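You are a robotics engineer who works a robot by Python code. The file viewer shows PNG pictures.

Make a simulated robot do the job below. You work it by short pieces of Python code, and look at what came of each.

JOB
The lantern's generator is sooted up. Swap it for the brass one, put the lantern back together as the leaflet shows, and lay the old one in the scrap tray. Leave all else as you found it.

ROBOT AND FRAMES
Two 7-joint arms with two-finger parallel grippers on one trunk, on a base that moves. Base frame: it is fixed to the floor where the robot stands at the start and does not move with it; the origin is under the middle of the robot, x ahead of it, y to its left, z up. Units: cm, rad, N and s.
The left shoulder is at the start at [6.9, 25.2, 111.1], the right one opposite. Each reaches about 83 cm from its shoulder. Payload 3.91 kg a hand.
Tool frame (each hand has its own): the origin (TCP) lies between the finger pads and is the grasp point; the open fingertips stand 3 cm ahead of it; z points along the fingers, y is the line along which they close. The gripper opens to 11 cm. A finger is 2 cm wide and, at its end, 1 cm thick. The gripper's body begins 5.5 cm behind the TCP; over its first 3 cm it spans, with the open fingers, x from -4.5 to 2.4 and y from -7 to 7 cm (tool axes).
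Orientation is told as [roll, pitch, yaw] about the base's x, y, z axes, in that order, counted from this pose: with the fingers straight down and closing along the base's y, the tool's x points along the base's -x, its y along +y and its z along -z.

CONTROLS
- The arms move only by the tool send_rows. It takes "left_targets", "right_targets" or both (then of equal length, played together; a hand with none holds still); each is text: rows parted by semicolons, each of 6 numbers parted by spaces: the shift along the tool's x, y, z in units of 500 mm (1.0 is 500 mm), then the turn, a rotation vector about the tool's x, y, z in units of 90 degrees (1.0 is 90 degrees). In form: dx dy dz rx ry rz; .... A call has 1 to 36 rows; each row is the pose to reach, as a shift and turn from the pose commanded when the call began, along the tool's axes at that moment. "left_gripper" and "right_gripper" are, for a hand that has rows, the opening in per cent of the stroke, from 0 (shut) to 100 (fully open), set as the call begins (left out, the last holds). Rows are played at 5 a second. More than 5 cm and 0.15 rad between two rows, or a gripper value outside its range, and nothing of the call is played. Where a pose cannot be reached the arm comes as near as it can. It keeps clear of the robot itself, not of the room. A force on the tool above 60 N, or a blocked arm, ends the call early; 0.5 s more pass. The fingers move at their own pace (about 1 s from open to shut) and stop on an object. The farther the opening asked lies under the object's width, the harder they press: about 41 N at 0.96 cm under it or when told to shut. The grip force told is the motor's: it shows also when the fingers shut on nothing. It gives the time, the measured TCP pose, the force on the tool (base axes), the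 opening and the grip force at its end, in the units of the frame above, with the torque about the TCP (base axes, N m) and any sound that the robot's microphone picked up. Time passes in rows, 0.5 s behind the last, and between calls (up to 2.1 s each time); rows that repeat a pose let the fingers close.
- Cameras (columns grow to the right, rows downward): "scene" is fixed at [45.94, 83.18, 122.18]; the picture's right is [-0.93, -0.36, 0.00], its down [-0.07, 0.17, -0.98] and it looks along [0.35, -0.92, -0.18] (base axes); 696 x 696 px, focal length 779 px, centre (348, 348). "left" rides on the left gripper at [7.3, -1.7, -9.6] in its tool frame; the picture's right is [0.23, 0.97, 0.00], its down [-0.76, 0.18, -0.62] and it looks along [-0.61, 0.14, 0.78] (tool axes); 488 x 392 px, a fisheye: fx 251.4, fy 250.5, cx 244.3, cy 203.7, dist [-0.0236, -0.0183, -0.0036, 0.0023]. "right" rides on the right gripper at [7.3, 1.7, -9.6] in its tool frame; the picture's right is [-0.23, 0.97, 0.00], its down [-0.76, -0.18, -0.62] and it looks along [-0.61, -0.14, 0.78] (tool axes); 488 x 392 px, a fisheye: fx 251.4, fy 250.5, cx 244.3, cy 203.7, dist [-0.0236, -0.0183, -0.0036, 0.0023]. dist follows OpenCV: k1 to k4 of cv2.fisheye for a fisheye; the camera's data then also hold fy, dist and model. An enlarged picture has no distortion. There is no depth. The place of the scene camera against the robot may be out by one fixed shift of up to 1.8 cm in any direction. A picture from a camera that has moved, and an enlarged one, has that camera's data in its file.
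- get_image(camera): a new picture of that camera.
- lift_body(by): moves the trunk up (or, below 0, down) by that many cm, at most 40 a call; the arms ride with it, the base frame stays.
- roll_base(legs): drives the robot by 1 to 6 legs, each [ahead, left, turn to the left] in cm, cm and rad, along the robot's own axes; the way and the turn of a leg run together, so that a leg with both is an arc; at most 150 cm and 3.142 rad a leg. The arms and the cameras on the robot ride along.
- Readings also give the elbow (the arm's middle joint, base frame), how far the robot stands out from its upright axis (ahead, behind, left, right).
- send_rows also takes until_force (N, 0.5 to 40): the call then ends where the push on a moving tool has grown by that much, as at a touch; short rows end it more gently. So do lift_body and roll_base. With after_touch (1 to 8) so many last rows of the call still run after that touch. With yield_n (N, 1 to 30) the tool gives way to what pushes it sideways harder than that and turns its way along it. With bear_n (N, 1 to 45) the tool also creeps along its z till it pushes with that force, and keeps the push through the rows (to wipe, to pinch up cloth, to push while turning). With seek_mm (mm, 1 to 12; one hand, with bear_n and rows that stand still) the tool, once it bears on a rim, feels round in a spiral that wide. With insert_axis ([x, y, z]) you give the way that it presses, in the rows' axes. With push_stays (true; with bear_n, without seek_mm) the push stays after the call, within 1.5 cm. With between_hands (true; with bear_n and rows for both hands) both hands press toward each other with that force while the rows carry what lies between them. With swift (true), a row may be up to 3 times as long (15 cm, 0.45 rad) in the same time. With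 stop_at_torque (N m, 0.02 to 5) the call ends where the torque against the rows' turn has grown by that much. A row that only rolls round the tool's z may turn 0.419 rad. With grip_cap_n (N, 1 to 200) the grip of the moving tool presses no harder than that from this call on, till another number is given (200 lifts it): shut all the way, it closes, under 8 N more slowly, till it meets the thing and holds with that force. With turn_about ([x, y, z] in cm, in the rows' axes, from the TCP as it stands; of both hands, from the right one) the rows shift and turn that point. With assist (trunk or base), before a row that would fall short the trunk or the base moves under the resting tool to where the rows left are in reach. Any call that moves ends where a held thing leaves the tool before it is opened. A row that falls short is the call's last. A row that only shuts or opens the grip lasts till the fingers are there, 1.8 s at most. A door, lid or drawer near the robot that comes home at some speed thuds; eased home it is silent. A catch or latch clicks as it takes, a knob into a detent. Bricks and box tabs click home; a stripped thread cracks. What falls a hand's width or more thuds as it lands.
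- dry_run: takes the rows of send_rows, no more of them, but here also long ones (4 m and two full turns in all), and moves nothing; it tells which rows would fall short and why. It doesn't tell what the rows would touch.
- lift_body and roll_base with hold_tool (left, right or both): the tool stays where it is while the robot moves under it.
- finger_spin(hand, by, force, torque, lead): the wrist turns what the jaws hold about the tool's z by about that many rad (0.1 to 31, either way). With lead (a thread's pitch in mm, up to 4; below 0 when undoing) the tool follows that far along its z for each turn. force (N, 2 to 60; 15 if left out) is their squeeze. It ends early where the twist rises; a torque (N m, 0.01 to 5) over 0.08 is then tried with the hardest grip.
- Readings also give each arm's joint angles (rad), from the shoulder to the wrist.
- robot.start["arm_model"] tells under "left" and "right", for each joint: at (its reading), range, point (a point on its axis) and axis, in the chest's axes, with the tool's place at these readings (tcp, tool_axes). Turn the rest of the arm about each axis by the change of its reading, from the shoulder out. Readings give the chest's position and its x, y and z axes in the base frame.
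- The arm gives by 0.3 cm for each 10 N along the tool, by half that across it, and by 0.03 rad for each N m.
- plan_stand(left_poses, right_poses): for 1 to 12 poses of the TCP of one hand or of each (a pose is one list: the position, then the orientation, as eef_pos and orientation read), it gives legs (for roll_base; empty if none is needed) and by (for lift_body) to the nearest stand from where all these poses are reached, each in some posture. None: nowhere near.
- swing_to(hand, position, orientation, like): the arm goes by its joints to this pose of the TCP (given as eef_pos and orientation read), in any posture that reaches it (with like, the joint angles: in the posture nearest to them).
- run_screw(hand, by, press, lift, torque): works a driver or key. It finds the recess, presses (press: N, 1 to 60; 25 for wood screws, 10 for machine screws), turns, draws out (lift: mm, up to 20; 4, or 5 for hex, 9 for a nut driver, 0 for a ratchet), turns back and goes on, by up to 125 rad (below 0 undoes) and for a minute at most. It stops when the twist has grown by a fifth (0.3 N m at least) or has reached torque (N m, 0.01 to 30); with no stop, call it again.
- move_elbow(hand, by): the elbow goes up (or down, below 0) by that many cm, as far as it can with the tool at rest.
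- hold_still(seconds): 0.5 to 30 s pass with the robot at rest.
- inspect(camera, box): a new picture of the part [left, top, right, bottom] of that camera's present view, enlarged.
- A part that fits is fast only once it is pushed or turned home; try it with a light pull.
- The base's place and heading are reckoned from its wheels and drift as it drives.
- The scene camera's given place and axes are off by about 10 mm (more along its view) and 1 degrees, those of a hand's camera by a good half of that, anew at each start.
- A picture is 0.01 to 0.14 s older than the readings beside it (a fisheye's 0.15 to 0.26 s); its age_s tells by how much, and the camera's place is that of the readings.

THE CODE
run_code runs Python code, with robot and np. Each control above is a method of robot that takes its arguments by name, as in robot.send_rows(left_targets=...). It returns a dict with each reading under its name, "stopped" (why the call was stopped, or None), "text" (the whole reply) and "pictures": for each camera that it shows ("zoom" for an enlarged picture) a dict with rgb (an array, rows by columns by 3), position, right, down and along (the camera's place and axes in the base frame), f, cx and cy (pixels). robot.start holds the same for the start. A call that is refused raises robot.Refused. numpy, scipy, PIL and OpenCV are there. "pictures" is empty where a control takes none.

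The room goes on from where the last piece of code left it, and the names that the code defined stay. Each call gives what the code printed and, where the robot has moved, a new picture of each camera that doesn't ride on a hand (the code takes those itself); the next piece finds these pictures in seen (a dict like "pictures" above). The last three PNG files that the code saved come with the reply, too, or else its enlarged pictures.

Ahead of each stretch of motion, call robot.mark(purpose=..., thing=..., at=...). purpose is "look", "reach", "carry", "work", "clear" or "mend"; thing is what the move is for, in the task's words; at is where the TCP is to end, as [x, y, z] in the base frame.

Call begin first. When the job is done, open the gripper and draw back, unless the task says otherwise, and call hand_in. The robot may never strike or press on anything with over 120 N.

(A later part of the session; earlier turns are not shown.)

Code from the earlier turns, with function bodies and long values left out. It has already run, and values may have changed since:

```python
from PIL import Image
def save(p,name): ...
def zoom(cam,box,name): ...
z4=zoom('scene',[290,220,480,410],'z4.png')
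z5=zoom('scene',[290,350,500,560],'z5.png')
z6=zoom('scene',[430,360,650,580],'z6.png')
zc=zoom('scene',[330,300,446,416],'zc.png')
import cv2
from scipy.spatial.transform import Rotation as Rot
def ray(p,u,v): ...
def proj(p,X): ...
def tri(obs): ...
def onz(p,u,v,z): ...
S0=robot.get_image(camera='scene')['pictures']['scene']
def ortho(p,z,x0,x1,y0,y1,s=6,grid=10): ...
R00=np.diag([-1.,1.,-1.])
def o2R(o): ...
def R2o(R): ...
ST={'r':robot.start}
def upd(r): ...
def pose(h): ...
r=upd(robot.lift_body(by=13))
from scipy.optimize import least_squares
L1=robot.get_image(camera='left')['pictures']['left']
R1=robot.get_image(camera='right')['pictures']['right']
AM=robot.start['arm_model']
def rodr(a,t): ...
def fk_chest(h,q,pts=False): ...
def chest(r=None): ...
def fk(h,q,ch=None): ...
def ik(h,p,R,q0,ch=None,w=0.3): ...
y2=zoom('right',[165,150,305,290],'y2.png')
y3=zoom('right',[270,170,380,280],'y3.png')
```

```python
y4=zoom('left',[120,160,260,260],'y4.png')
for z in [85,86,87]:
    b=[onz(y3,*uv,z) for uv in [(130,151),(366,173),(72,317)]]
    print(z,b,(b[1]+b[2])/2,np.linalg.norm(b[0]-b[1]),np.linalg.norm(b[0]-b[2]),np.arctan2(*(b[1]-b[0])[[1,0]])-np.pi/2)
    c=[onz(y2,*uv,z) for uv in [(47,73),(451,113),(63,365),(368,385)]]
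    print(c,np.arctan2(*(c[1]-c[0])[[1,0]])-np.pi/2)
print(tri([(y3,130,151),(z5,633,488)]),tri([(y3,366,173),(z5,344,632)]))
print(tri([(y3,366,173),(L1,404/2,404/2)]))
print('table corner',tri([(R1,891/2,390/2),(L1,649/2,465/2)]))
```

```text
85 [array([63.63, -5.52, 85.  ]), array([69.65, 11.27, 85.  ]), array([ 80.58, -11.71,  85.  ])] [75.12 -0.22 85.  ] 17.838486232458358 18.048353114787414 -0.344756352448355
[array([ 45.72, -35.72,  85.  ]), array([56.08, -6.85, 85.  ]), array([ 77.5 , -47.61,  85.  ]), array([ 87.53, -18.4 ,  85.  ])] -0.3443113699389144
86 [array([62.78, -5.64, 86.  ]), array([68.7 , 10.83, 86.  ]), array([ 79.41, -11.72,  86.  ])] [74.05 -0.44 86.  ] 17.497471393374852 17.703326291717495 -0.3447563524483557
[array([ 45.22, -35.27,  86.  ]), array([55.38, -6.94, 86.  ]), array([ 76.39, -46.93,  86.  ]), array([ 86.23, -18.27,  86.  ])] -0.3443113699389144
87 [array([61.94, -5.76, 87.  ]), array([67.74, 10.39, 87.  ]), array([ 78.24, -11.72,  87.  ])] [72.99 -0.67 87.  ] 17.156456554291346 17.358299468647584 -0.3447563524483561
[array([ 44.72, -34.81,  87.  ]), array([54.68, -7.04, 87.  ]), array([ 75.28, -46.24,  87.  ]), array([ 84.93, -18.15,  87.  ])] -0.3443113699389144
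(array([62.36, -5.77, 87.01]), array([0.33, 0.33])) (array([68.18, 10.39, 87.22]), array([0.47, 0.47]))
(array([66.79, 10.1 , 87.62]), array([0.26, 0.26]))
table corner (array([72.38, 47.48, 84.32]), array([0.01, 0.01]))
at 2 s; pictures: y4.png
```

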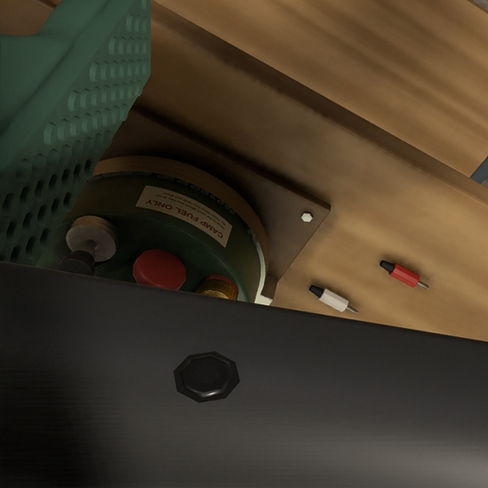

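```python
HD=-0.345; C0=np.array([73.,-0.6,0.])
def Rz(a): return Rot.from_euler('z',a).as_matrix()
def T2B(p): return C0+Rz(HD)@np.array(p,float)
def B2T(p): return (np.array(p,float)-C0)@Rz(HD)
def ori(az,pit,roll=0):
    a=np.radians(az)+HD; p=np.radians(pit)
    z=np.array([np.cos(p)*np.cos(a),np.cos(p)*np.sin(a),-np.sin(p)]); x=np.array([np.sin(p)*np.cos(a),np.sin(p)*np.sin(a),np.cos(p)])
    return np.array([x,np.cross(z,x),z]).T@Rz(np.radians(roll))
def chest_at(X,Y):
    c,C=chest(); o=T2B([X,Y,0]); return o+Rz(HD)@c,Rz(HD)@C
rng=np.random.default_rng(0)
def best_ik(h,p,R,ch,n=8):
    rg=np.array(AM[h]['range']); out=[]
    for i in range(n):
        q0=np.array(ST['r'][h+'_joint angles']) if i==0 else np.concatenate([np.array([1.5,0.5,-0.8,1.6])+rng.normal(0,0.4,4),rng.uniform(rg[4:,0],rg[4:,1])*0.8])
        q,e,m=ik(h,p,R,q0,ch)
        if e<0.3 and not any(np.abs(q-o[0]).max()<0.3 for o in out): out.append((q,m))
    return out
ch=chest_at(-49,-5)
tests={'left':[('nut180',[0,0,115],180,90),('nut-90',[0,0,115],-90,90),('nut90',[0,0,115],90,90),('nut0',[0,0,115],0,90),('tab180',[-5,30,88],180,90),('tab-90',[-5,30,88],-90,90),('tab0',[-5,30,88],0,90),('man',[0,1.5,102],-90,20),('manup',[0,1.5,117],-90,20)],
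'right':[('cage',[-4,-2,104],30,0),('cageup',[-4,-2,121],30,0),('cageB',[-8,-38,92],30,0),('glass',[0,0,126],90,90),('glass',[0,0,126],180,90),('gen',[-2,0,101],30,35),('genB',[-8,-25,89],30,35)]}
for h in tests:
    for nm,p,az,pt in tests[h]:
        print(h,nm)
        for q,m in best_ik(h,T2B(p),ori(az,pt),ch): print('    ',q,round(m,2),B2T(fk(h,q,ch)[2][3]))
```

```text
left nut180
     [ 2.01  0.27 -1.7   1.41  1.84 -1.56  1.12] 0.45 [-15.95  26.42 133.56]
     [ 2.05  0.27 -1.75  1.41 -1.26  1.52 -2.03] 0.48 [-16.2   26.25 134.56]
left nut-90
     [ 2.07  0.27 -1.78  1.41  1.9  -1.5   2.67] 0.33 [-16.35  26.16 135.1 ]
     [ 2.06  0.27 -1.78  1.41 -1.24  1.51 -0.47] 0.5 [-16.31  26.18 134.98]
left nut90
     [ 2.01  0.27 -1.7   1.42  1.84 -1.56 -0.45] 0.45 [-15.94  26.43 133.54]
     [ 2.14  0.25 -1.89  1.41 -1.15  1.43  2.65] 0.36 [-16.93  25.62 137.04]
left nut0
     [ 2.06  0.27 -1.78  1.41 -1.24  1.51  1.11] 0.5 [-16.32  26.18 135.  ]
     [ 2.    0.28 -1.68  1.42  1.82 -1.57 -2.02] 0.44 [-15.88  26.47 133.24]
left tab180
     [ 1.25  1.   -1.44  1.67  1.27 -1.31  0.69] 0.7 [-29.47  46.65 115.75]
     [ 1.38  1.   -1.63  1.67 -1.81  1.23 -2.42] 0.58 [-28.58  46.68 117.85]
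left tab-90
     [ 1.17  0.99 -1.34  1.67  1.24 -1.35  2.25] 0.65 [-29.93  46.53 114.6 ]
     [ 1.33  1.   -1.56  1.67 -1.83  1.26 -0.86] 0.74 [-28.95  46.7  116.99]
     [ 0.73 -0.31  0.67  1.67  2.54  1.91 -2.29] 0.09 [-28.59  11.77  99.07]
left tab0
     [ 0.77 -0.36  0.74  1.67  2.47  1.87 -0.77] 0.04 [-27.88  10.49 100.06]
     [ 1.33  1.   -1.56  1.67 -1.83  1.27  0.71] 0.74 [-28.96  46.7  116.99]
     [ 1.32  1.   -1.55  1.67  1.31 -1.27 -2.43] 0.57 [-28.99  46.71 116.93]
left man
     [ 0.87  0.5  -0.71  1.52  1.85 -1.12  2.03] 0.89 [-26.42  34.57 103.7 ]
     [ 1.08  0.64 -1.07  1.52 -1.    0.9  -1.23] 0.99 [-24.51  38.1  108.97]
left manup
     [ 1.21  0.62 -0.83  1.66  2.   -1.08  2.31] 0.69 [-22.19  37.74 112.45]
     [ 1.4   0.72 -1.13  1.66 -0.91  0.91 -0.95] 0.86 [-21.98  40.13 117.35]
right cage
     [ 0.05 -0.31 -0.39  2.02 -2.86  0.52 -0.58] 0.0 [-48.6  -18.88  93.69]
     [ 0.88  0.44 -1.36  2.02 -0.67 -0.92 -1.75] 0.49 [-26.69 -41.64 101.83]
     [ 0.8   0.42 -1.27  2.02  2.48  0.87  1.31] 0.38 [-28.34 -41.09 100.19]
right cageup
     [ 1.42  0.45 -1.41  2.24 -0.15 -1.24 -1.77] 0.27 [-17.78 -41.81 115.86]
     [ 0.42 -0.35 -0.5   2.24 -0.06 -1.06  3.  ] 0.0 [-37.46 -17.48  95.95]
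right cageB
     [ 0.53  1.26 -1.27  1.82 -1.88 -0.74 -0.26] 0.69 [-42.24 -60.93 113.35]
     [-0.12  0.25  0.32  1.82  1.85 -0.77  1.63] 0.65 [-54.15 -39.23  93.64]
     [-0.17  0.41  0.2   1.82 -1.08  0.6  -1.62] 0.69 [-54.91 -43.95  95.58]
right glass
     [ 2.22 -0.09 -1.75  0.94 -1.06  1.69 -0.56] 0.32 [-18.31 -24.34 139.98]
     [ 2.2  -0.08 -1.7   0.94  2.04 -1.71  2.6 ] 0.3 [-18.   -24.44 139.37]
right glass
     [ 2.21 -0.08 -1.72  0.94 -1.08  1.7  -2.12] 0.31 [-18.13 -24.41 139.63]
     [ 2.17 -0.08 -1.64  0.94  1.98 -1.74  1.04] 0.27 [-17.63 -24.53 138.63]
right gen
     [ 1.48  0.34 -1.7   1.93 -2.83  1.13  1.39] 0.03 [-16.51 -38.31 116.32]
right genB
     [-0.02  0.32 -0.12  2.12 -2.59  0.94 -0.29] 0.27 [-50.72 -40.26  93.43]
     [ 0.89  1.07 -1.47  2.12 -0.1  -0.63 -1.89] 0.39 [-35.21 -57.92 111.38]
at 2 s; pictures: none, as the robot has not moved
```

```python
ch=chest_at(-49,-2)
tests={'left':[('ready',[-14,12,112],-30,10),('cage',[-4,2,104],-30,0),('cageup',[-4,2,121],-30,0),('cageT',[0,36,92],-30,0),('glassT',[-11,31,93],-30,0),('man',[0,1.5,102],-90,20),('manup',[0,1.5,117],-90,20)],
'right':[('nut',[0,0,115],0,90),('nut',[0,0,115],90,90),('hoodB',[6,-33,90],0,90),('hoodB',[6,-33,90],90,90),('gen',[-3,0,102],10,42),('genB',[-9,-25,89],10,42),('genB',[-9,-25,89],45,42)]}
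for h in tests:
    for nm,p,az,pt in tests[h]:
        print(h,nm,az)
        for q,m in best_ik(h,T2B(p),ori(az,pt),ch,12): print('    ',q,round(m,2),B2T(fk(h,q,ch)[2][3]))
```

```text
left ready -30
left cage -30
     [ 0.88  0.65 -1.34  2.13  2.46  0.85  1.49] 0.39 [-28.87  41.2  104.15]
     [ 0.06 -0.16 -0.29  2.13  0.45 -0.59  2.57] 0.24 [-48.45  17.16  92.29]
     [ 0.06 -0.15 -0.3   2.13 -2.7   0.58 -0.55] 0.16 [-48.33  17.56  92.22]
     [ 0.84  0.65 -1.3   2.13 -0.68 -0.82 -1.69] 0.39 [-29.51  41.01 103.43]
left cageup -30
     [ 0.43 -0.24 -0.34  2.36  0.15 -1.14  2.95] 0.05 [-36.58  14.53  94.85]
     [ 1.4   0.69 -1.38  2.36 -0.12 -1.12 -1.75] 0.15 [-21.42  42.03 116.54]
left cageT -30
     [ 0.16  0.31  0.34  1.51  1.84 -0.86  1.62] 0.71 [-45.22  34.45  93.75]
     [ 0.11  0.48  0.15  1.51 -1.04  0.69 -1.63] 0.89 [-46.42  39.15  95.77]
     [ 0.87  1.18 -1.49  1.51 -2.02 -0.74  0.07] 0.85 [-37.49  52.82 113.37]
left glassT -30
     [ 0.55  1.33 -1.36  1.92  1.31  0.81  2.81] 0.19 [-43.1   54.88 115.37]
     [ 0.41  1.32 -1.2   1.92 -1.86 -0.77 -0.32] 0.59 [-44.03  54.81 114.76]
     [-0.27  0.42  0.23  1.92 -1.05  0.58 -1.63] 0.6 [-57.94  37.32  96.61]
     [-0.22  0.24  0.36  1.92  1.86 -0.77  1.64] 0.59 [-57.13  32.11  94.33]
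left man -90
     [ 0.9   0.46 -0.75  1.51  1.81 -1.07  2.06] 0.86 [-25.51  36.05 103.66]
     [ 1.9   0.46 -2.38  1.51 -2.53 -0.67  0.85] 0.19 [-17.    36.17 128.01]
     [ 1.13  0.6  -1.14  1.51 -1.    0.84 -1.21] 1.0 [-23.21  39.68 109.4 ]
left manup -90
     [ 1.24  0.57 -0.89  1.65  1.97 -1.02  2.35] 0.66 [-21.05  39.28 112.88]
     [ 1.39  0.64 -1.11  1.65 -1.    0.89 -0.88] 0.86 [-20.77  41.11 116.59]
     [ 2.25  0.5  -2.39  1.65 -2.58 -0.69  1.15] 0.18 [-20.33  37.54 137.94]
right nut 0
     [ 2.04  0.07 -1.76  1.24 -1.23  1.52  1.13] 0.47 [-15.64 -26.6  134.59]
     [ 1.98  0.08 -1.66  1.24  1.82 -1.58 -1.99] 0.42 [-15.18 -26.84 132.86]
right nut 90
     [ 2.04  0.07 -1.76  1.24 -1.23  1.52 -0.44] 0.47 [-15.63 -26.61 134.57]
     [ 2.04  0.07 -1.75  1.24  1.91 -1.52  2.7 ] 0.3 [-15.61 -26.62 134.49]
right hoodB 0
     [ 1.48  0.67 -1.63  1.19 -1.68  1.29  0.54] 0.71 [-20.79 -45.55 117.77]
     [ 1.44  0.67 -1.56  1.19  1.42 -1.32 -2.61] 0.4 [-21.02 -45.57 117.03]
     [ 1.01 -0.27  0.68  1.19 -0.67 -1.77  2.65] 0.13 [-21.78 -20.09 105.24]
right hoodB 90
     [ 1.48  0.67 -1.63  1.19 -1.68  1.29 -1.03] 0.71 [-20.8  -45.56 117.77]
     [ 0.99  0.47 -0.61  1.19  0.75 -1.74  1.89] 0.27 [-23.77 -40.61 106.08]
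     [ 1.38  0.67 -1.45  1.19  1.35 -1.37  2.1 ] 0.63 [-21.41 -45.51 115.71]
     [ 0.88  0.21 -0.13  1.19  0.26 -1.88  1.62] 0.12 [-24.14 -33.63 102.34]
right gen 10
     [ 1.76  0.22 -1.92  1.95 -2.55  1.36  1.82] 0.32 [-14.56 -31.53 124.77]
     [ 0.5  -0.21 -0.66  1.96  2.8   1.59  0.39] 0.06 [-34.92 -18.52  95.48]
     [ 1.58  0.26 -1.73  1.95  0.5  -1.47 -1.49] 0.54 [-15.3  -32.93 119.28]
right genB 10
     [-0.05 -0.15  0.1   2.21  0.15 -1.19  2.79] 0.21 [-51.89 -22.62  92.29]
     [ 0.78  1.04 -1.33  2.21  0.   -1.03 -1.81] 0.3 [-35.95 -54.29 109.58]
right genB 45
     [ 0.15  0.84 -0.39  2.07 -2.22  0.81 -0.23] 0.44 [-45.23 -51.22 102.1 ]
     [ 1.8   1.01 -2.49  2.07  2.74  0.34  1.8 ] 0.07 [-28.36 -54.37 123.82]
     [ 1.33  1.17 -1.9   2.07  0.31 -0.32 -2.24] 0.44 [-33.71 -56.65 118.03]
     [ 0.05  0.23  0.1   2.07  0.82 -1.32  2.43] 0.44 [-48.51 -35.17  92.71]
at 2 s; pictures: none, as the robot has not moved
```

```python
REF={}
REF['top']=robot.inspect(camera='scene',box=[331,220,447,336])['pictures']['zoom']
REF['mid']=zc
REF['low']=robot.inspect(camera='scene',box=[325,370,455,500])['pictures']['zoom']
REF['gen']=robot.inspect(camera='scene',box=[484,400,600,516])['pictures']['zoom']
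def leg_to(xy,hd):
    x,y,h=ST['r']['robot x, y, heading']
    th=hd-h; d=Rz(-h-th/2)@np.array([xy[0]-x,xy[1]-y,0]); s=np.sinc(th/2/np.pi)
    return [float(d[0]/s),float(d[1]/s),float(th)]
lg=leg_to(T2B([-50,-2,0]),HD); print(lg,T2B([-50,-2,0]))
robot.mark(purpose='reach',thing="the lantern's top nut",at=[46,-7,127.5])
r=upd(robot.roll_base(legs=[lg])); print(r['text'])
L2=robot.get_image(camera='left')['pictures']['left']; R2=robot.get_image(camera='right')['pictures']['right']
def big(p,name,k=2):
    Image.fromarray(cv2.resize(np.asarray(p['rgb']).astype(np.uint8),None,fx=k,fy=k,interpolation=cv2.INTER_CUBIC)).save(name)
big(L2,'L2.png'); big(R2,'R2.png')
```

```text
[22.518937551915013, 18.836417865265584, -0.349] [25.27 14.43  0.  ]
time_s: 4.9
left_eef_pos: [61.82, 15.8, 127.09]
left_orientation: [0.001, -0.001, -0.342]
left_contact_force: [0.4, 0.2, -0.5]
left_wrist_torque: [0.02, -0.04, -0.03]
left_opening: 11.0
left_grasp_force: 0.1
left_joint angles: [2.016, 0.595, -1.222, 1.963, 2.0, -1.927, 1.489]
left_elbow: [66.42, 44.15, 134.01]
right_eef_pos: [45.69, -7.14, 127.65]
right_orientation: [-0.001, 0.0, -0.345]
right_contact_force: [-0.7, 0.6, 0.1]
right_wrist_torque: [0.01, 0.02, 0.02]
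right_opening: 11.03
right_grasp_force: 0.1
right_joint angles: [1.923, 0.555, -0.988, 2.168, -1.014, 2.012, -1.354]
right_elbow: [39.57, -33.78, 131.93]
trunk travel left (down, up): [-50.4, 1.0]
robot x, y, heading: [25.22, 14.72, -0.341]
stands out: [39.1, 28.0, 48.7, 48.1]
chest position: [24.52, 14.88, 125.51]
chest axes: [[0.9273, -0.3348, -0.1672], [0.3395, 0.9406, -0.0004], [0.1574, -0.0564, 0.9859]]
at 5 s; pictures: scene, L2.png, R2.png
```

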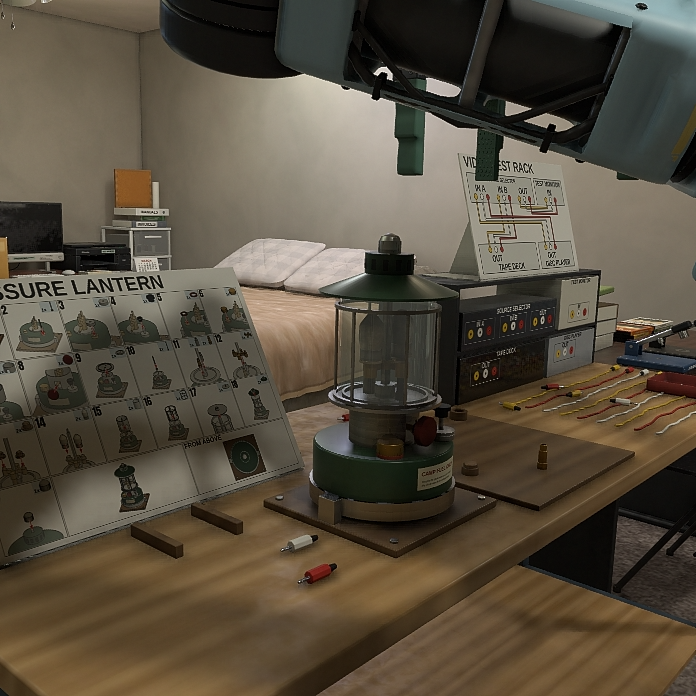

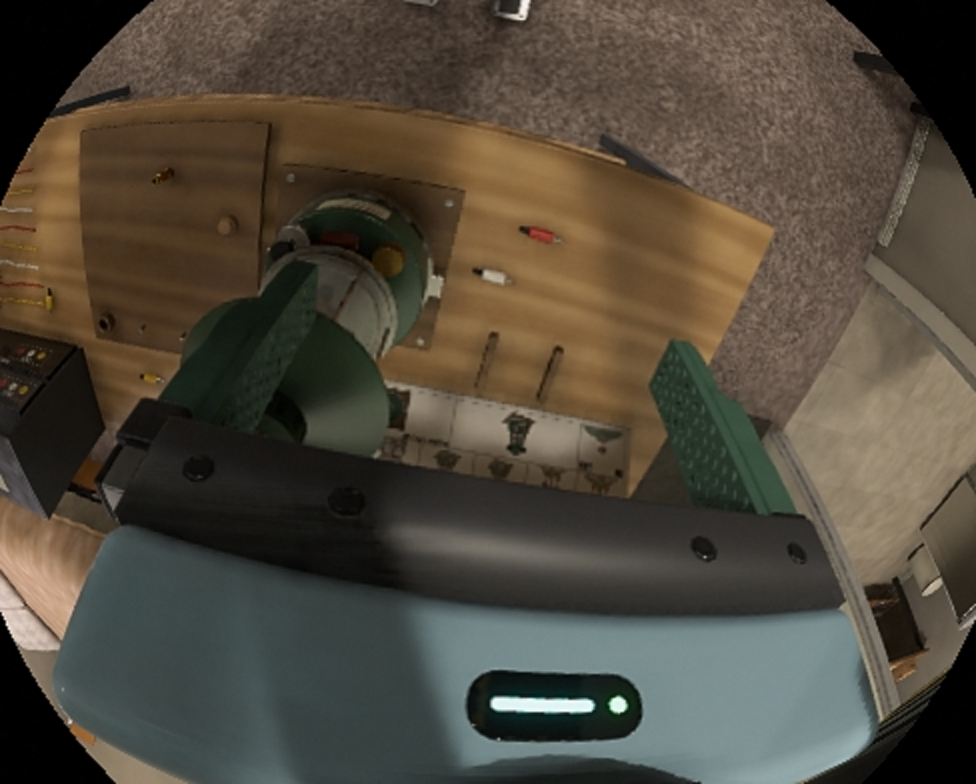

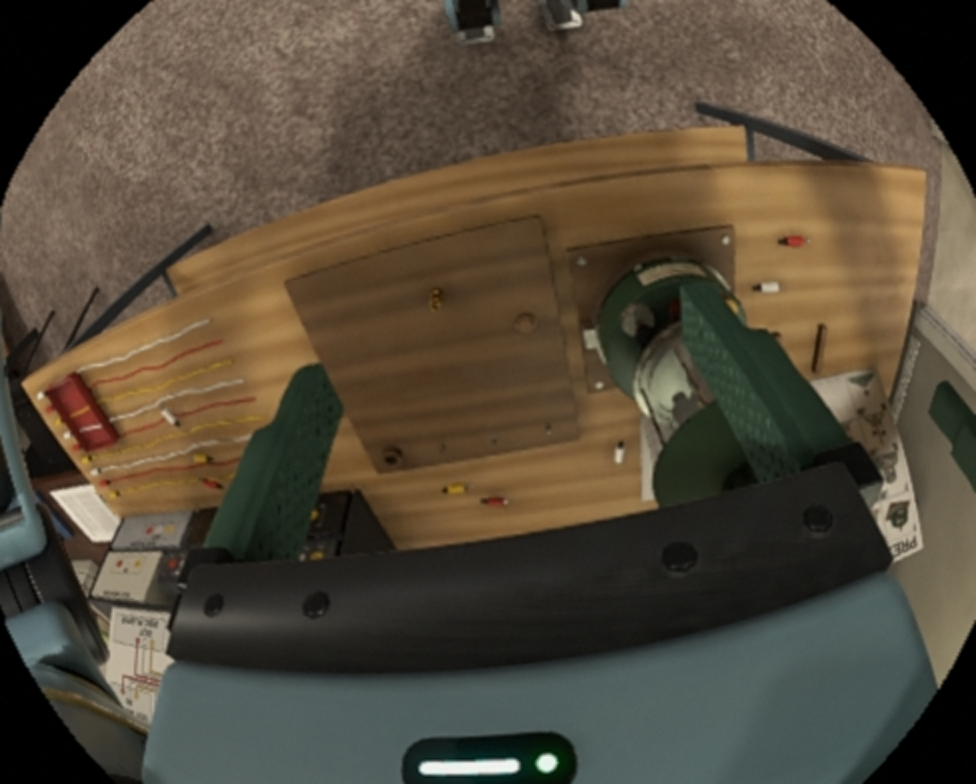

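```python
def zoom(cam,box,name=None):
    r=robot.inspect(camera=cam,box=[int(b) for b in box]); upd2=r
    p=r['pictures']['zoom']; p['cam']=cam
    if cam!='scene': p['tcp']=pose(cam)
    if name: save(p,name)
    return p
def snap(cam,name=None,k=2):
    p=robot.get_image(camera=cam)['pictures'][cam]; p['cam']=cam
    if cam!='scene': p['tcp']=pose(cam)
    if name: big(p,name,k)
    return p
L2=snap('left'); R2=snap('right')
a1=zoom('left',[120,60,260,200],'a1.png')
a2=zoom('left',[20,45,160,185],'a2.png')
a3=zoom('scene',[385,70,515,200],'a3.png')
```

```text
at 5 s; pictures: a1.png, a2.png, a3.png
```

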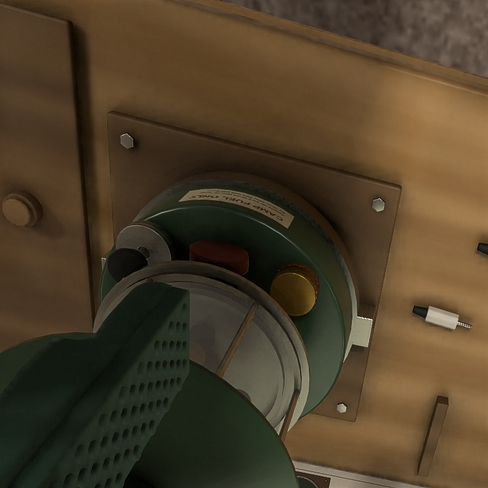

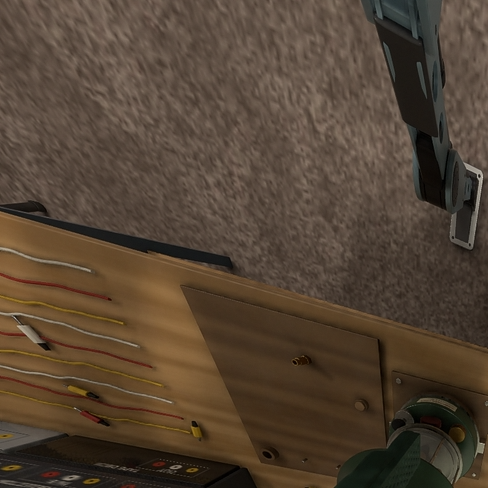

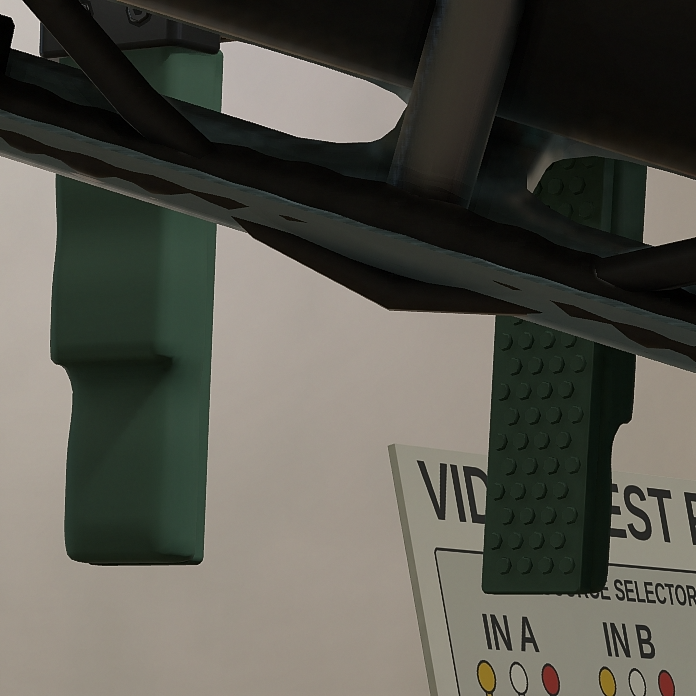

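```python
a4=zoom('right',[270,95,410,235],'a4.png')
a5=zoom('right',[135,95,295,255],'a5.png')
a6=zoom('left',[225,90,335,200],'a6.png')
```

```text
at 5 s; pictures: a4.png, a5.png, a6.png
```

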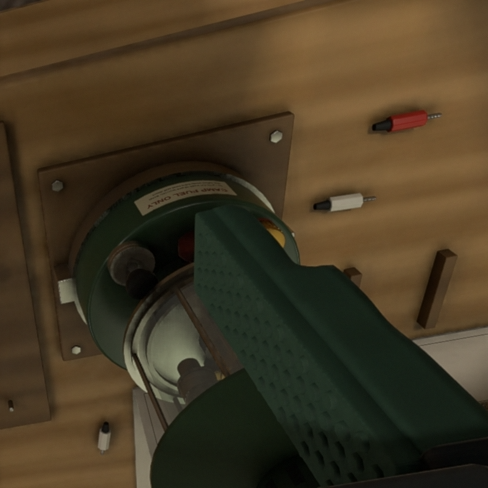

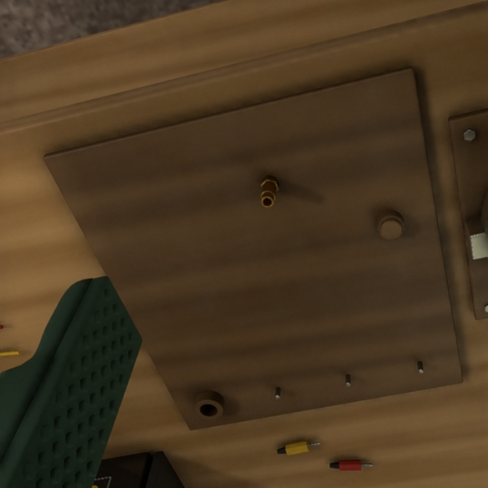

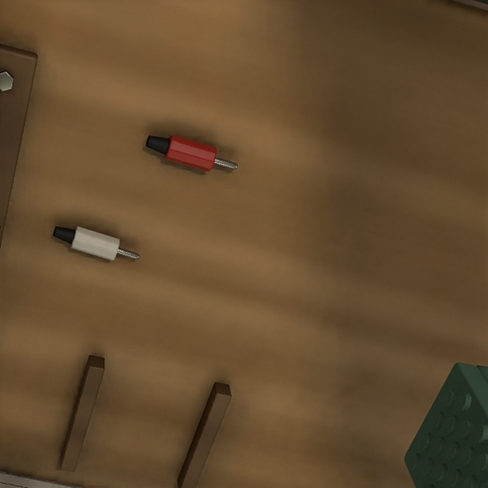

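```python
OBS=[]   # (pic, name, u, v, sigma_px, epoch)
def add(p,cam,ep,sig=1.0,**kw):
    p['cam']=cam
    for k,uv in kw.items(): OBS.append((p,k,uv[0],uv[1],sig,ep))
# bolts: FR FL BR BL ; board corners cFR cFL cBR cBL
add(y3,'right',0,bFR=(130,151),bFL=(366,173),bBR=(72,317))
add(y2,'right',0,cFR=(47,73),cFL=(451,113),cBR=(63,365),cBL=(368,385),gtop=(271,193),peg=(371,242),ring=(98,353),bFR=(476,185),bBR=(425,330))
add(y4,'left',0,bFL=(307,216.5),rtip=(429,287),wtip=(358,312))
add(z5,'scene',1,bFR=(634,486.5),bFL=(344,629),peg=(598,375),ring=(558,200),fill=(332,302),pump=(506,184))
add(z6,'scene',1,cFR=(647,290),cFL=(346,462),gtop=(358,267),peg=(128,325),ring=(90,160),bFR=(162,433))
add(S0,'scene',1,0.7,bBL=(279.5,496),rtip=(298.5,582),wtip=(281,550))
add(a1,'left',1,bFR=(127,141),bFL=(378.5,205),bBL=(341.5,408),peg=(16,210),wtip=(471,327),fill=(293,294),pump=(124,264))
add(a2,'left',1,cFR=(180,285),cFL=(378,338),gtop=(295,362),peg=(360,406),ring=(267,454),bFR=(398.5,381))
add(a6,'left',1,rtip=(238,166),wtip=(139,257))
add(a4,'right',1,bFR=(57,186),bFL=(276,136.5),bBR=(76,350),rtip=(441,115),wtip=(375,198),pump=(141,284))
add(a5,'right',1,cFR=(44,156),cFL=(412,69),cBR=(190,429),cBL=(462,382),gtop=(267.5,202),peg=(391,228),ring=(208,410),bFR=(469.5,135))
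KNOWN=[]  # (pic,u,v,point,sigma)
pl,Rl=pose('left')
for s in (1,-1):
    for x in (1,-1): print(s,x,proj(a3,pl+Rl@np.array([x,s*5.5,3])))
def corr(p,par,ep=1):
    q=dict(p); M=np.array([p['right'],p['down'],p['along']],float).T
    U,_,Vt=np.linalg.svd(M); M=U@Vt
    c=par[p['cam']]
    M2=M@Rot.from_rotvec(c[:3]).as_matrix(); pos=np.array(p['position'],float)+M@c[3:6]
    if ep==0:
        b=par['base']; Rb=Rz(b[2]); M2=Rb@M2; pos=Rb@pos+np.array([b[0],b[1],0])
    q['right'],q['down'],q['along']=M2.T; q['position']=pos
    return q
print({k:v for k,v in a1.items() if k!='rgb'}); print({k:v for k,v in L2.items() if k!='rgb'})
```

```text
1 1 [[223.3 578.5]]
1 -1 [[115.02 580.97]]
-1 1 [[595.63 594.36]]
-1 -1 [[493.15 596.27]]
{'position': array([ 54.43,  16.6 , 136.5 ]), 'right': array([ 0.11,  0.99, -0.  ]), 'down': array([ 0.78, -0.09,  0.62]), 'along': array([ 0.62, -0.07, -0.78]), 'f': 672.5, 'cx': 434.3, 'cy': 497.7, 'age_s': 0.177, 'cam': 'left', 'tcp': (array([ 61.82,  15.8 , 127.09]), array([[-0.94,  0.34,  0.  ],
       [ 0.34,  0.94,  0.  ],
       [-0.  ,  0.  , -1.  ]]))}
{'position': array([ 54.43,  16.6 , 136.5 ]), 'right': array([ 0.11,  0.99, -0.  ]), 'down': array([ 0.78, -0.09,  0.62]), 'along': array([ 0.62, -0.07, -0.78]), 'f': 251.4, 'cx': 244.3, 'cy': 203.7, 'fy': 250.5, 'dist': array([-0.02, -0.02, -0.  ,  0.  ]), 'model': 'fisheye', 'age_s': 0.177, 'cam': 'left', 'tcp': (array([ 61.82,  15.8 , 127.09]), array([[-0.94,  0.34,  0.  ],
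       [ 0.34,  0.94,  0.  ],
       [-0.  ,  0.  , -1.  ]]))}
at 5 s; pictures: none, as the robot has not moved
```

```python
KNOWN=[(a3,482,592,pl+Rl@np.array([-1,-5.5,3]),4),(a3,586,594,pl+Rl@np.array([1,-5.5,3]),4),(a3,203,562,pl+Rl@np.array([1,5.5,3]),5)]
PLANES=[['bFR','bFL','bBR','bBL'],['cFR','cFL','cBR','cBL'],['rtip','wtip']]
def BA(verbose=True):
    names=sorted({o[1] for o in OBS}); X0={}
    for n in names:
        ob=[(o[0],o[2],o[3]) for o in OBS if o[1]==n]
        X0[n]=tri(ob)[0] if len(ob)>1 else onz(*ob[0],87)
    pics=[]
    for o in OBS:
        if not any(o[0] is p for p,_ in pics): pics.append((o[0],o[5]))
    idx=[[i for i,o in enumerate(OBS) if o[0] is p] for p,_ in pics]
    # one small pose error per hand pose
    keys=sorted({(p['cam'],)+tuple(np.round(p['position'],1)) for p,_ in pics if p['cam']!='scene'})
    def unpack(x):
        par={'left':x[0:6],'right':x[6:12],'scene':x[12:18],'base':x[18:21]}
        X={n:x[21+3*i:24+3*i] for i,n in enumerate(names)}
        E=x[21+3*len(names):].reshape(-1,6)
        return par,X,E
    def res(x,det=False):
        par,X,E=unpack(x); out=[]; D=[]
        for (p,ep),ii in zip(pics,idx):
            pp=dict(par)
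            if p['cam']!='scene': pp[p['cam']]=par[p['cam']]+E[keys.index((p['cam'],)+tuple(np.round(p['position'],1)))]
            q=corr(p,pp,ep); uv=proj(q,[X[OBS[i][1]] for i in ii])
            for i,w in zip(ii,uv):
                e=(w-np.array(OBS[i][2:4]))/OBS[i][4]; out+=list(e); D.append((p['cam'],ep,OBS[i][1],e))
        for p,u,v,P,s in KNOWN:
            e=(proj(corr(p,par),P)[0]-[u,v])/s; out+=list(e); D.append((p['cam'],1,'known',e))
        for c in ['left','right']: out+=list(par[c][:3]/0.008)+list(par[c][3:]/0.4)
        out+=list(par['scene'][:3]/0.015)+list(par['scene'][3:]/1.3)+list(par['base']/[0.6,0.6,0.012])
        out+=list((E/[0.0012,0.0012,0.0012,0.03,0.03,0.03]).ravel())
        for pl_ in PLANES:
            z=[X[n][2] for n in pl_]; out+=list((z-np.mean(z))/0.02)
        return D if det else np.array(out)
    x0=np.concatenate([np.zeros(21)]+[X0[n] for n in names]+[np.zeros(6*len(keys))])
    s=least_squares(res,x0,loss='soft_l1',f_scale=1.5,x_scale='jac')
    par,X,E=unpack(s.x); sd=np.sqrt(np.diag(np.linalg.inv(s.jac.T@s.jac)))
    if verbose:
        for k in par: print(k,np.round(par[k],4).tolist())
        for i,n in enumerate(names): print(n,X[n],sd[21+3*i:24+3*i],'T',B2T(X[n]))
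        for d in res(s.x,True):
            if np.abs(d[3]).max()>2: print('  big',d)
    return par,X
PAR,LM=BA()
print((LM['bFR']+LM['bFL']+LM['bBR']+LM['bBL'])/4,np.arctan2(*(LM['bFL']-LM['bFR']+LM['bBL']-LM['bBR'])[[1,0]])-np.pi/2)
```

```text
left [0.0053, -0.003, -0.0067, -0.0153, 0.6918, -0.3092]
right [0.0092, 0.005, 0.007, 0.1759, 0.3229, -0.1282]
scene [0.001, 0.0013, -0.0295, 0.6633, 0.3433, 0.6524]
base [0.4545, 0.074, 0.006]
bBL [82.72  5.1  88.14] [0.31 0.4  0.37] T [ 7.22  8.65 88.14]
bBR [ 76.95 -10.72  88.14] [0.32 0.44 0.37] T [ 7.13 -8.19 88.14]
bFL [67.02 10.85 88.14] [0.18 0.35 0.37] T [-9.5   8.75 88.14]
bFR [61.27 -4.95 88.14] [0.18 0.39 0.37] T [-9.57 -8.06 88.14]
cBL [ 84.05 -16.99  87.65] [0.43 0.49 0.38] T [ 15.94 -11.69  87.65]
cBR [ 74.27 -44.34  87.65] [0.46 0.73 0.38] T [ 15.99 -40.73  87.65]
cFL [54.65 -6.2  87.65] [0.18 0.39 0.38] T [-15.37 -11.47  87.65]
cFR [ 44.73 -33.54  87.65] [0.27 0.6  0.38] T [-15.46 -40.56  87.65]
fill [69.43  5.75 96.84] [0.18 0.35 0.29] T [-5.51  4.76 96.84]
gtop [ 56.23 -20.09  90.97] [0.22 0.48 0.35] T [ -9.19 -24.01  90.97]
peg [ 64.5  -13.79  89.07] [0.22 0.44 0.37] T [ -3.54 -15.29  89.07]
pump [65.92 -2.77 99.18] [0.17 0.36 0.26] T [-5.92 -4.44 99.18]
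ring [ 72.18 -39.87  88.86] [0.37 0.67 0.41] T [ 12.51 -37.23  88.86]
rtip [72.57 21.99 87.55] [0.22 0.37 0.39] T [-8.05 21.12 87.55]
wtip [76.95 16.57 87.55] [0.25 0.37 0.39] T [-2.09 17.5  87.55]
[71.99  0.07 88.14] -0.34975143585590684
at 5 s; pictures: none, as the robot has not moved
```

```python
C0=np.array([72.0,0.07,0.]); HD=-0.35
for k in REF: REF[k]['cam']='scene'
z4['cam']='scene'
def onaxisplane(p,u,v,c=None):
    c=C0 if c is None else c
    q=corr(p,PAR); o,d=ray(q,u,v); n=(c-o)*[1,1,0]; n/=np.linalg.norm(n)
    X=o+d*((c-o)@n)/(d@n); side=np.array([n[1],-n[0],0])
    return round(float((X-c)@side),2),round(float(X[2]),2)
for nm,uv in dict(nuttop=(366,49),nutL=(325,77),nutR=(409,79),nutbL=(323,119),nutbR=(407,121),capL=(275,120),capR=(456,125),capbL=(273,192),capbR=(453,199),hoodL=(104,257),hoodR=(619,271),cageL=(164,308),cageR=(555,317),glassL=(185,295),glassR=(535,303),plateL=(141,638),plateR=(555,655)).items():
    print(nm,onaxisplane(z4,*uv))
save(REF['top'],'t.png'); save(REF['gen'],'g.png')
```

```text
nuttop (-0.18, 118.6)
nutL (-1.38, 117.73)
nutR (1.14, 117.75)
nutbL (-1.39, 116.47)
nutbR (1.13, 116.49)
capL (-2.84, 116.39)
capR (2.6, 116.42)
capbL (-2.83, 114.22)
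capbR (2.61, 114.2)
hoodL (-7.92, 112.07)
hoodR (7.71, 112.2)
cageL (-6.04, 110.57)
cageR (5.86, 110.73)
glassL (-5.41, 110.99)
glassR (5.23, 111.13)
plateL (-6.49, 100.17)
plateR (6.39, 100.18)
at 5 s; pictures: t.png, g.png
```

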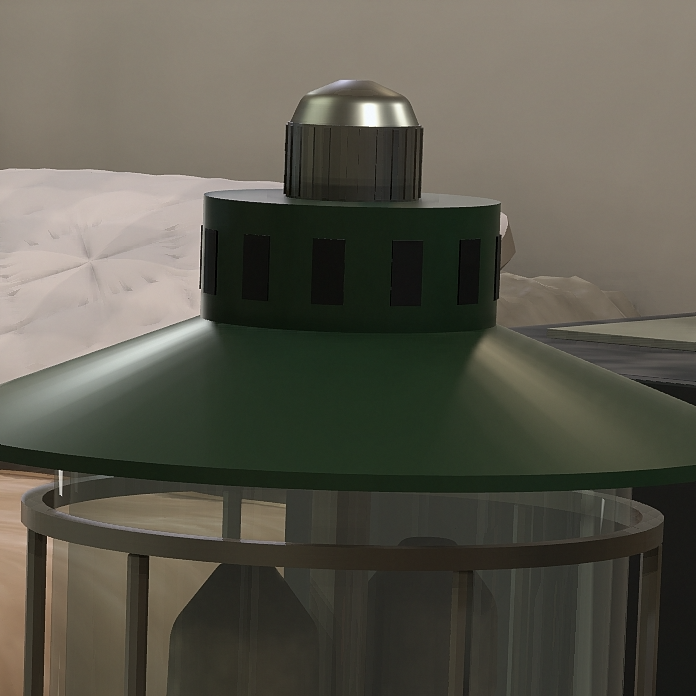

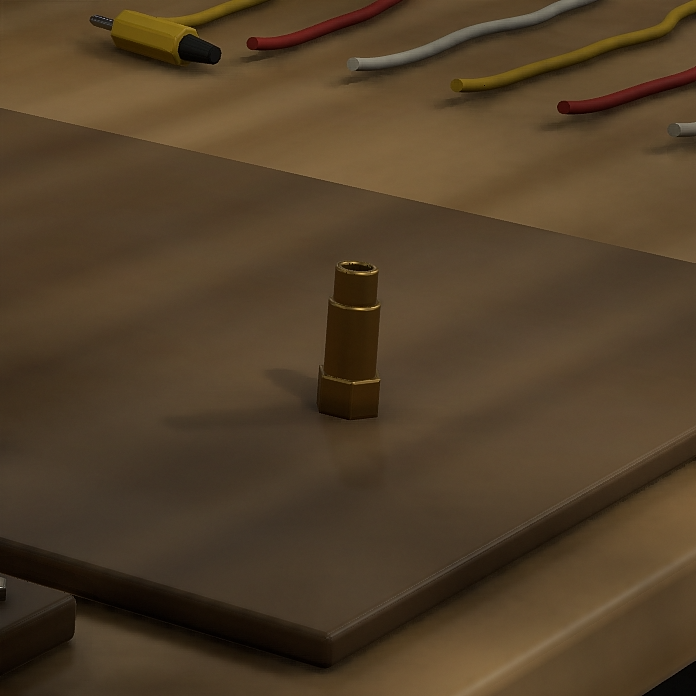

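```python
from scipy.spatial.transform import Slerp
CMD={}
def cur(h):
    return CMD.get(h) or pose(h)
def rows_txt(h,poses,base=None):
    p0,R0_=base or cur(h); out=[]
    for p,R in poses:
        d=R0_.T@(p-p0)/50; w=Rot.from_matrix(R0_.T@R).as_rotvec()/(np.pi/2)
        out.append(' '.join('%.5f'%v for v in list(d)+list(w)))
    return '; '.join(out)
def P(xyz,az,pit,roll=0): return (T2B(xyz),ori(az,pit,roll))
def dry(h,poses):
    r=robot.dry_run(**{h+'_targets':rows_txt(h,poses)}); print(r['text']); return r
print(B2T(pose('left')[0]),B2T(pose('right')[0]))
r=dry('right',[P([-12,-8,127],135,90),P([0,0,126],90,90),P([0,0,119.6],90,90),P([0,0,127],90,90),P([2,-25,120],75,90),P([6,-33,94],60,90),P([0,-25,105],45,65),P([-12,-8,106],20,42),P([-3.5,0,103.5],10,42),P([-12,-5,106],15,42),P([-12,-18,100],40,42),P([-10,-18,90],50,42),P([-10,-25,90],50,42)])
print(r.keys())
r=dry('left',[P([-7,17,124],-135,55),P([0,22,118],-90,15),P([0,4,106],-90,15),P([0,4,124],-90,15),P([2,25,120],-75,15),P([4,33,94],-60,15)])
```

```text
[-14.96  11.29 127.09] [-22.24 -15.79 127.65]
every row is in reach
dict_keys(['stopped', 'text', 'every row is in reach', 'pictures'])
every row is in reach
at 5 s; pictures: scene
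```

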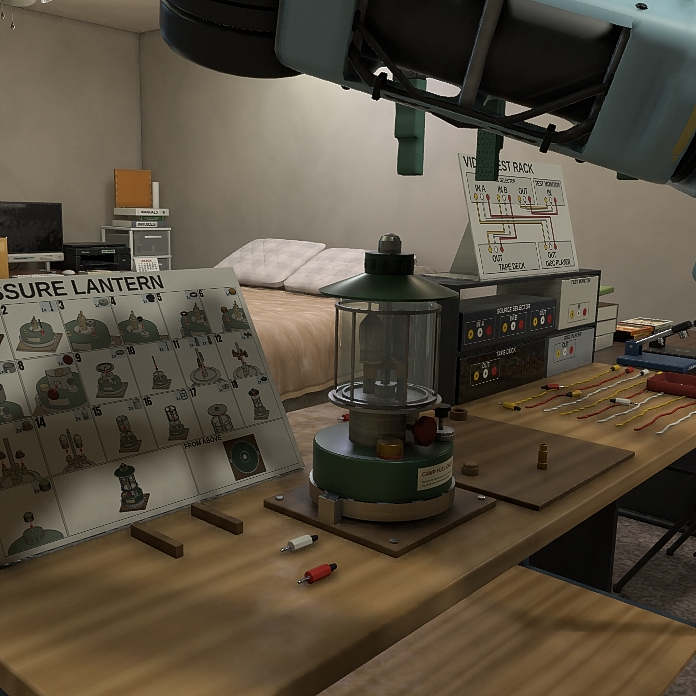

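```python
def blend(a,b,t):
    w=Rot.from_matrix(a[1].T@b[1]).as_rotvec()
    return (a[0]+(b[0]-a[0])*t, a[1]@Rot.from_rotvec(w*t).as_matrix())
def dist(a,b): return np.linalg.norm(b[0]-a[0]),np.linalg.norm(Rot.from_matrix(a[1].T@b[1]).as_rotvec())
def dense(wps,rad):
    out=[wps[0]]; n=len(wps)
    rads=list(rad) if hasattr(rad,'__len__') else [rad]*(n-2)
    for i in range(1,n):
        if i<n-1 and rads[i-1]>0:
            d0=max(dist(wps[i-1],wps[i])[0],1e-6); d1=max(dist(wps[i],wps[i+1])[0],1e-6)
            a=blend(wps[i],wps[i-1],min(0.5,rads[i-1]/d0)); b=blend(wps[i],wps[i+1],min(0.5,rads[i-1]/d1))
            s=out[-1]; out+=[blend(s,a,t) for t in np.linspace(0,1,11)[1:]]
            out+=[blend(blend(a,wps[i],t),blend(wps[i],b,t),t) for t in np.linspace(0,1,13)[1:]]
        else:
            s=out[-1]; out+=[blend(s,wps[i],t) for t in np.linspace(0,1,11)[1:]]
    return out
def plan(h,wps,v=3.6,w=0.125,rad=4,n=None,ramp=2):
    D=dense([cur(h)]+list(wps),rad)
    c=np.concatenate([[0],np.cumsum([max(dist(a,b)[0]/v,dist(a,b)[1]/w,1e-9) for a,b in zip(D[:-1],D[1:])])])
    def prof(n): return np.array([min(1,(i+1)/(ramp+1),(n-i)/(ramp+1)) for i in range(n)])
    m=1
    while prof(m).sum()<c[-1]-1e-6: m+=1
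    n=max(n or 0,m); s=np.cumsum(prof(n)); s=s/s[-1]*c[-1]; out=[]
    for x in s:
        i=min(max(np.searchsorted(c,x),1),len(D)-1); out.append(blend(D[i-1],D[i],min(1,(x-c[i-1])/(c[i]-c[i-1]))))
    return out
def brief(r,hs=('left','right')):
    print('t',r.get('time_s'),'stopped:',r['stopped'])
    for h in hs:
        p,R=pose(h); F=np.array(r[h+'_contact_force']); Tq=np.array(r[h+'_wrist_torque'])
        e=''
        if h in CMD: e='err %s %.3f'%(B2T(p)-B2T(CMD[h][0]),dist((p,R),CMD[h])[1])
        print(' ',h,'T',B2T(p),e,'F',F@Rz(HD),'M',Tq@Rz(HD),'open',r[h+'_opening'],'grip',r[h+'_grasp_force'],'q',np.array(r[h+'_joint angles']))
    known=('time_s','left_','right_','trunk travel','robot x','stands out','chest ')
    for ln in r['text'].split('\n'):
        if not ln.startswith(known) or 'mean' in ln: print('  >',ln)
def send(rows,grip=None,quiet=False,**kw):
    a={h+'_targets':rows_txt(h,rows[h]) for h in rows}
    for h,g in (grip or {}).items(): a[h+'_gripper']=float(np.clip(g/11*100,0,100))
    r=upd(robot.send_rows(**a,**kw))
    for h in rows:
        if r['stopped'] is None and not any(k in kw for k in ('bear_n','yield_n','seek_mm')): CMD[h]=rows[h][-1]
        else: CMD.pop(h,None)
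    if not quiet: brief(r,tuple(rows))
    return r
def go(h,wps,g=None,v=3.6,w=0.125,rad=4,hold=0,ramp=2,n=None,**kw):
    rows=plan(h,wps,v,w,rad,n,ramp); rows+=[rows[-1]]*hold
    assert len(rows)<=36,len(rows)
    return send({h:rows},None if g is None else {h:g},**kw)
def go2(wl,wr,grip=None,**k):
    n=max(len(plan('left',wl,**k)),len(plan('right',wr,**k)))
    return send({'left':plan('left',wl,n=n,**k),'right':plan('right',wr,n=n,**k)},grip)
def mark(purpose,thing,p): robot.mark(purpose=purpose,thing=thing,at=[round(float(x),1) for x in (p[0] if isinstance(p,tuple) else p)])
tr=P([0,0,125],90,90)
mark('reach',"the lantern's top nut",tr)
r=go2([P([-7,19,125],-135,55),P([0,21,119],-90,12)],[P([-10,-7,127],135,90),tr],{'right':5.0},rad=8)
L3=snap('left','L3.png'); R3=snap('right','R3.png')
```

```text
t 9.0 stopped: None
  left T [ -0.09  20.97 119.02] err [-0.09 -0.03  0.02] 0.010 F [-0.85 -0.31  0.6 ] M [ 0.02 -0.02 -0.01] open 11.0 grip 0.3 q [ 1.38  1.01 -1.12  1.5   2.67 -1.19  1.8 ]
  right T [ -0.18   0.03 125.11] err [-0.18  0.03  0.11] 0.007 F [-0.28 -0.1   0.5 ] M [0.   0.   0.05] open 5.06 grip 0.1 q [ 2.18  0.02 -1.69  1.07 -1.13  1.7  -0.51]
  > left joints allow a turn about the tool's z of: [5.236, -1.222]
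  > right joints allow a turn about the tool's z of: [3.84, -2.443]
at 9 s; pictures: scene, L3.png, R3.png
```

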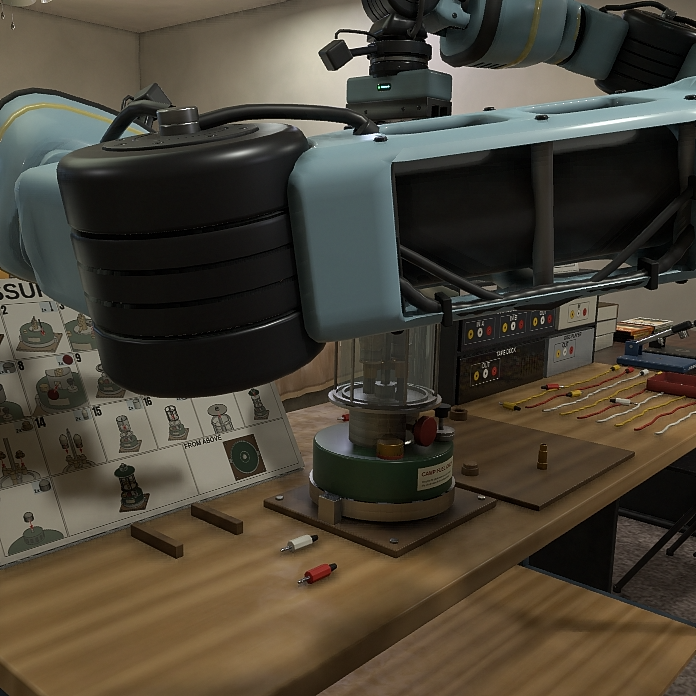

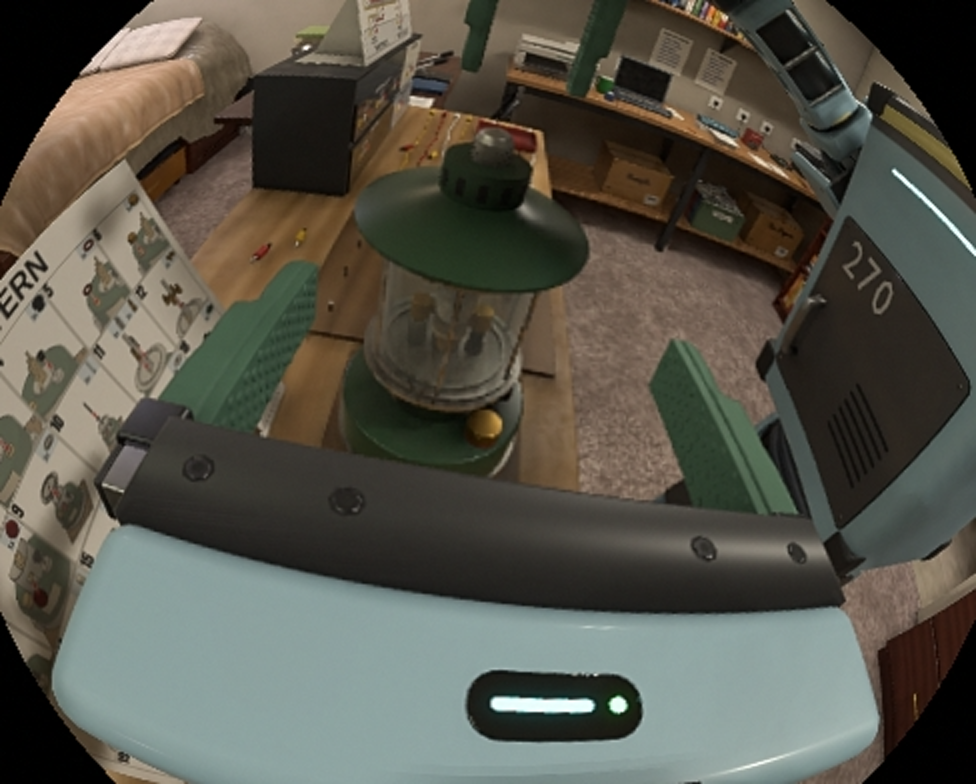

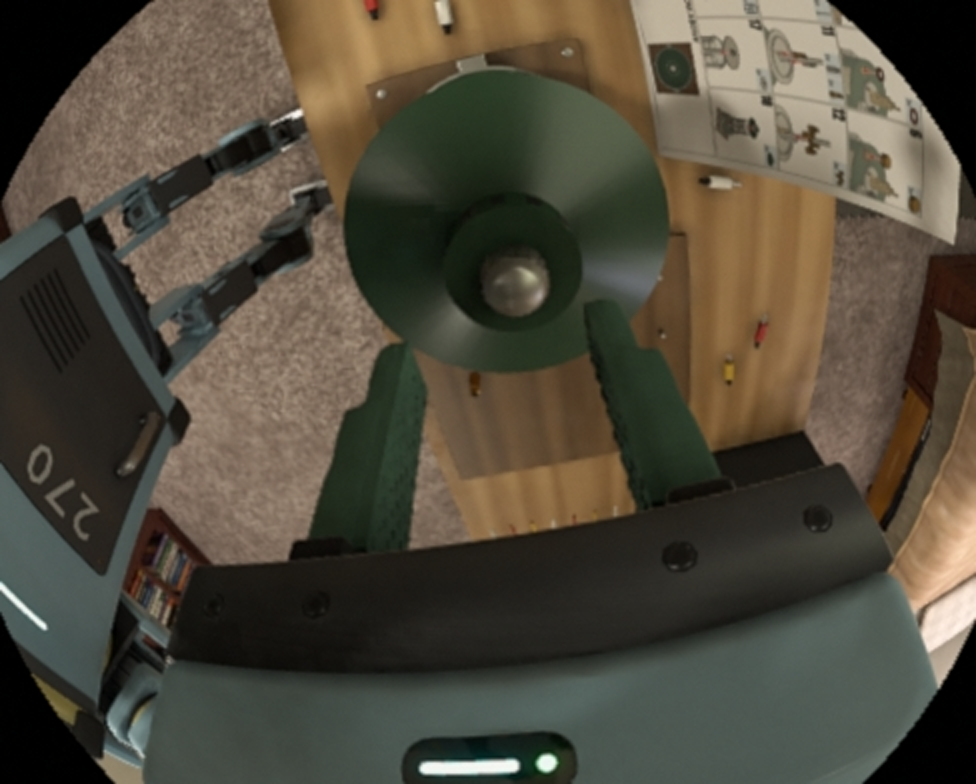

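```python
b1=zoom('right',[165,15,345,195],'b1.png')
b2=zoom('left',[165,0,315,150],'b2.png')
b3=zoom('left',[160,120,280,240],'b3.png')
```

```text
at 9 s; pictures: b1.png, b2.png, b3.png
```

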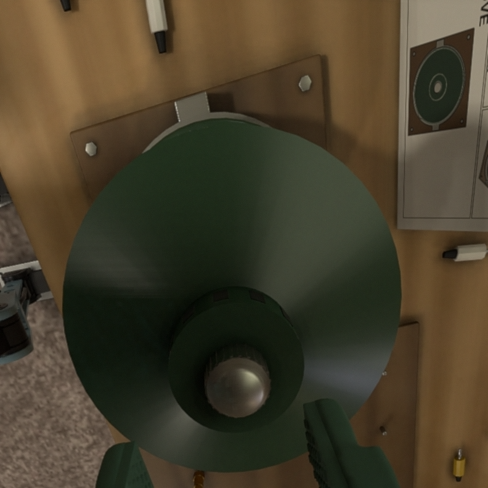

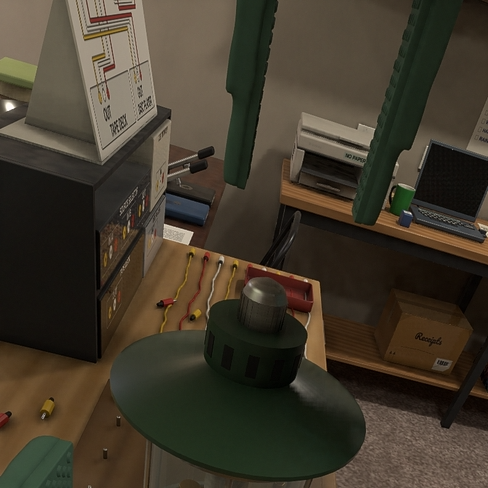

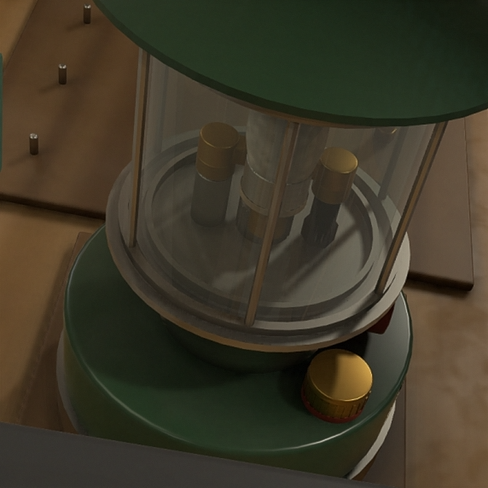

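```python
b4=zoom('right',[185,85,335,235],'b4.png')
b5=zoom('left',[215,5,315,105],'b5.png')
b6=zoom('right',[300,70,410,200],'b6.png')
```

```text
at 9 s; pictures: b4.png, b5.png, b6.png
```

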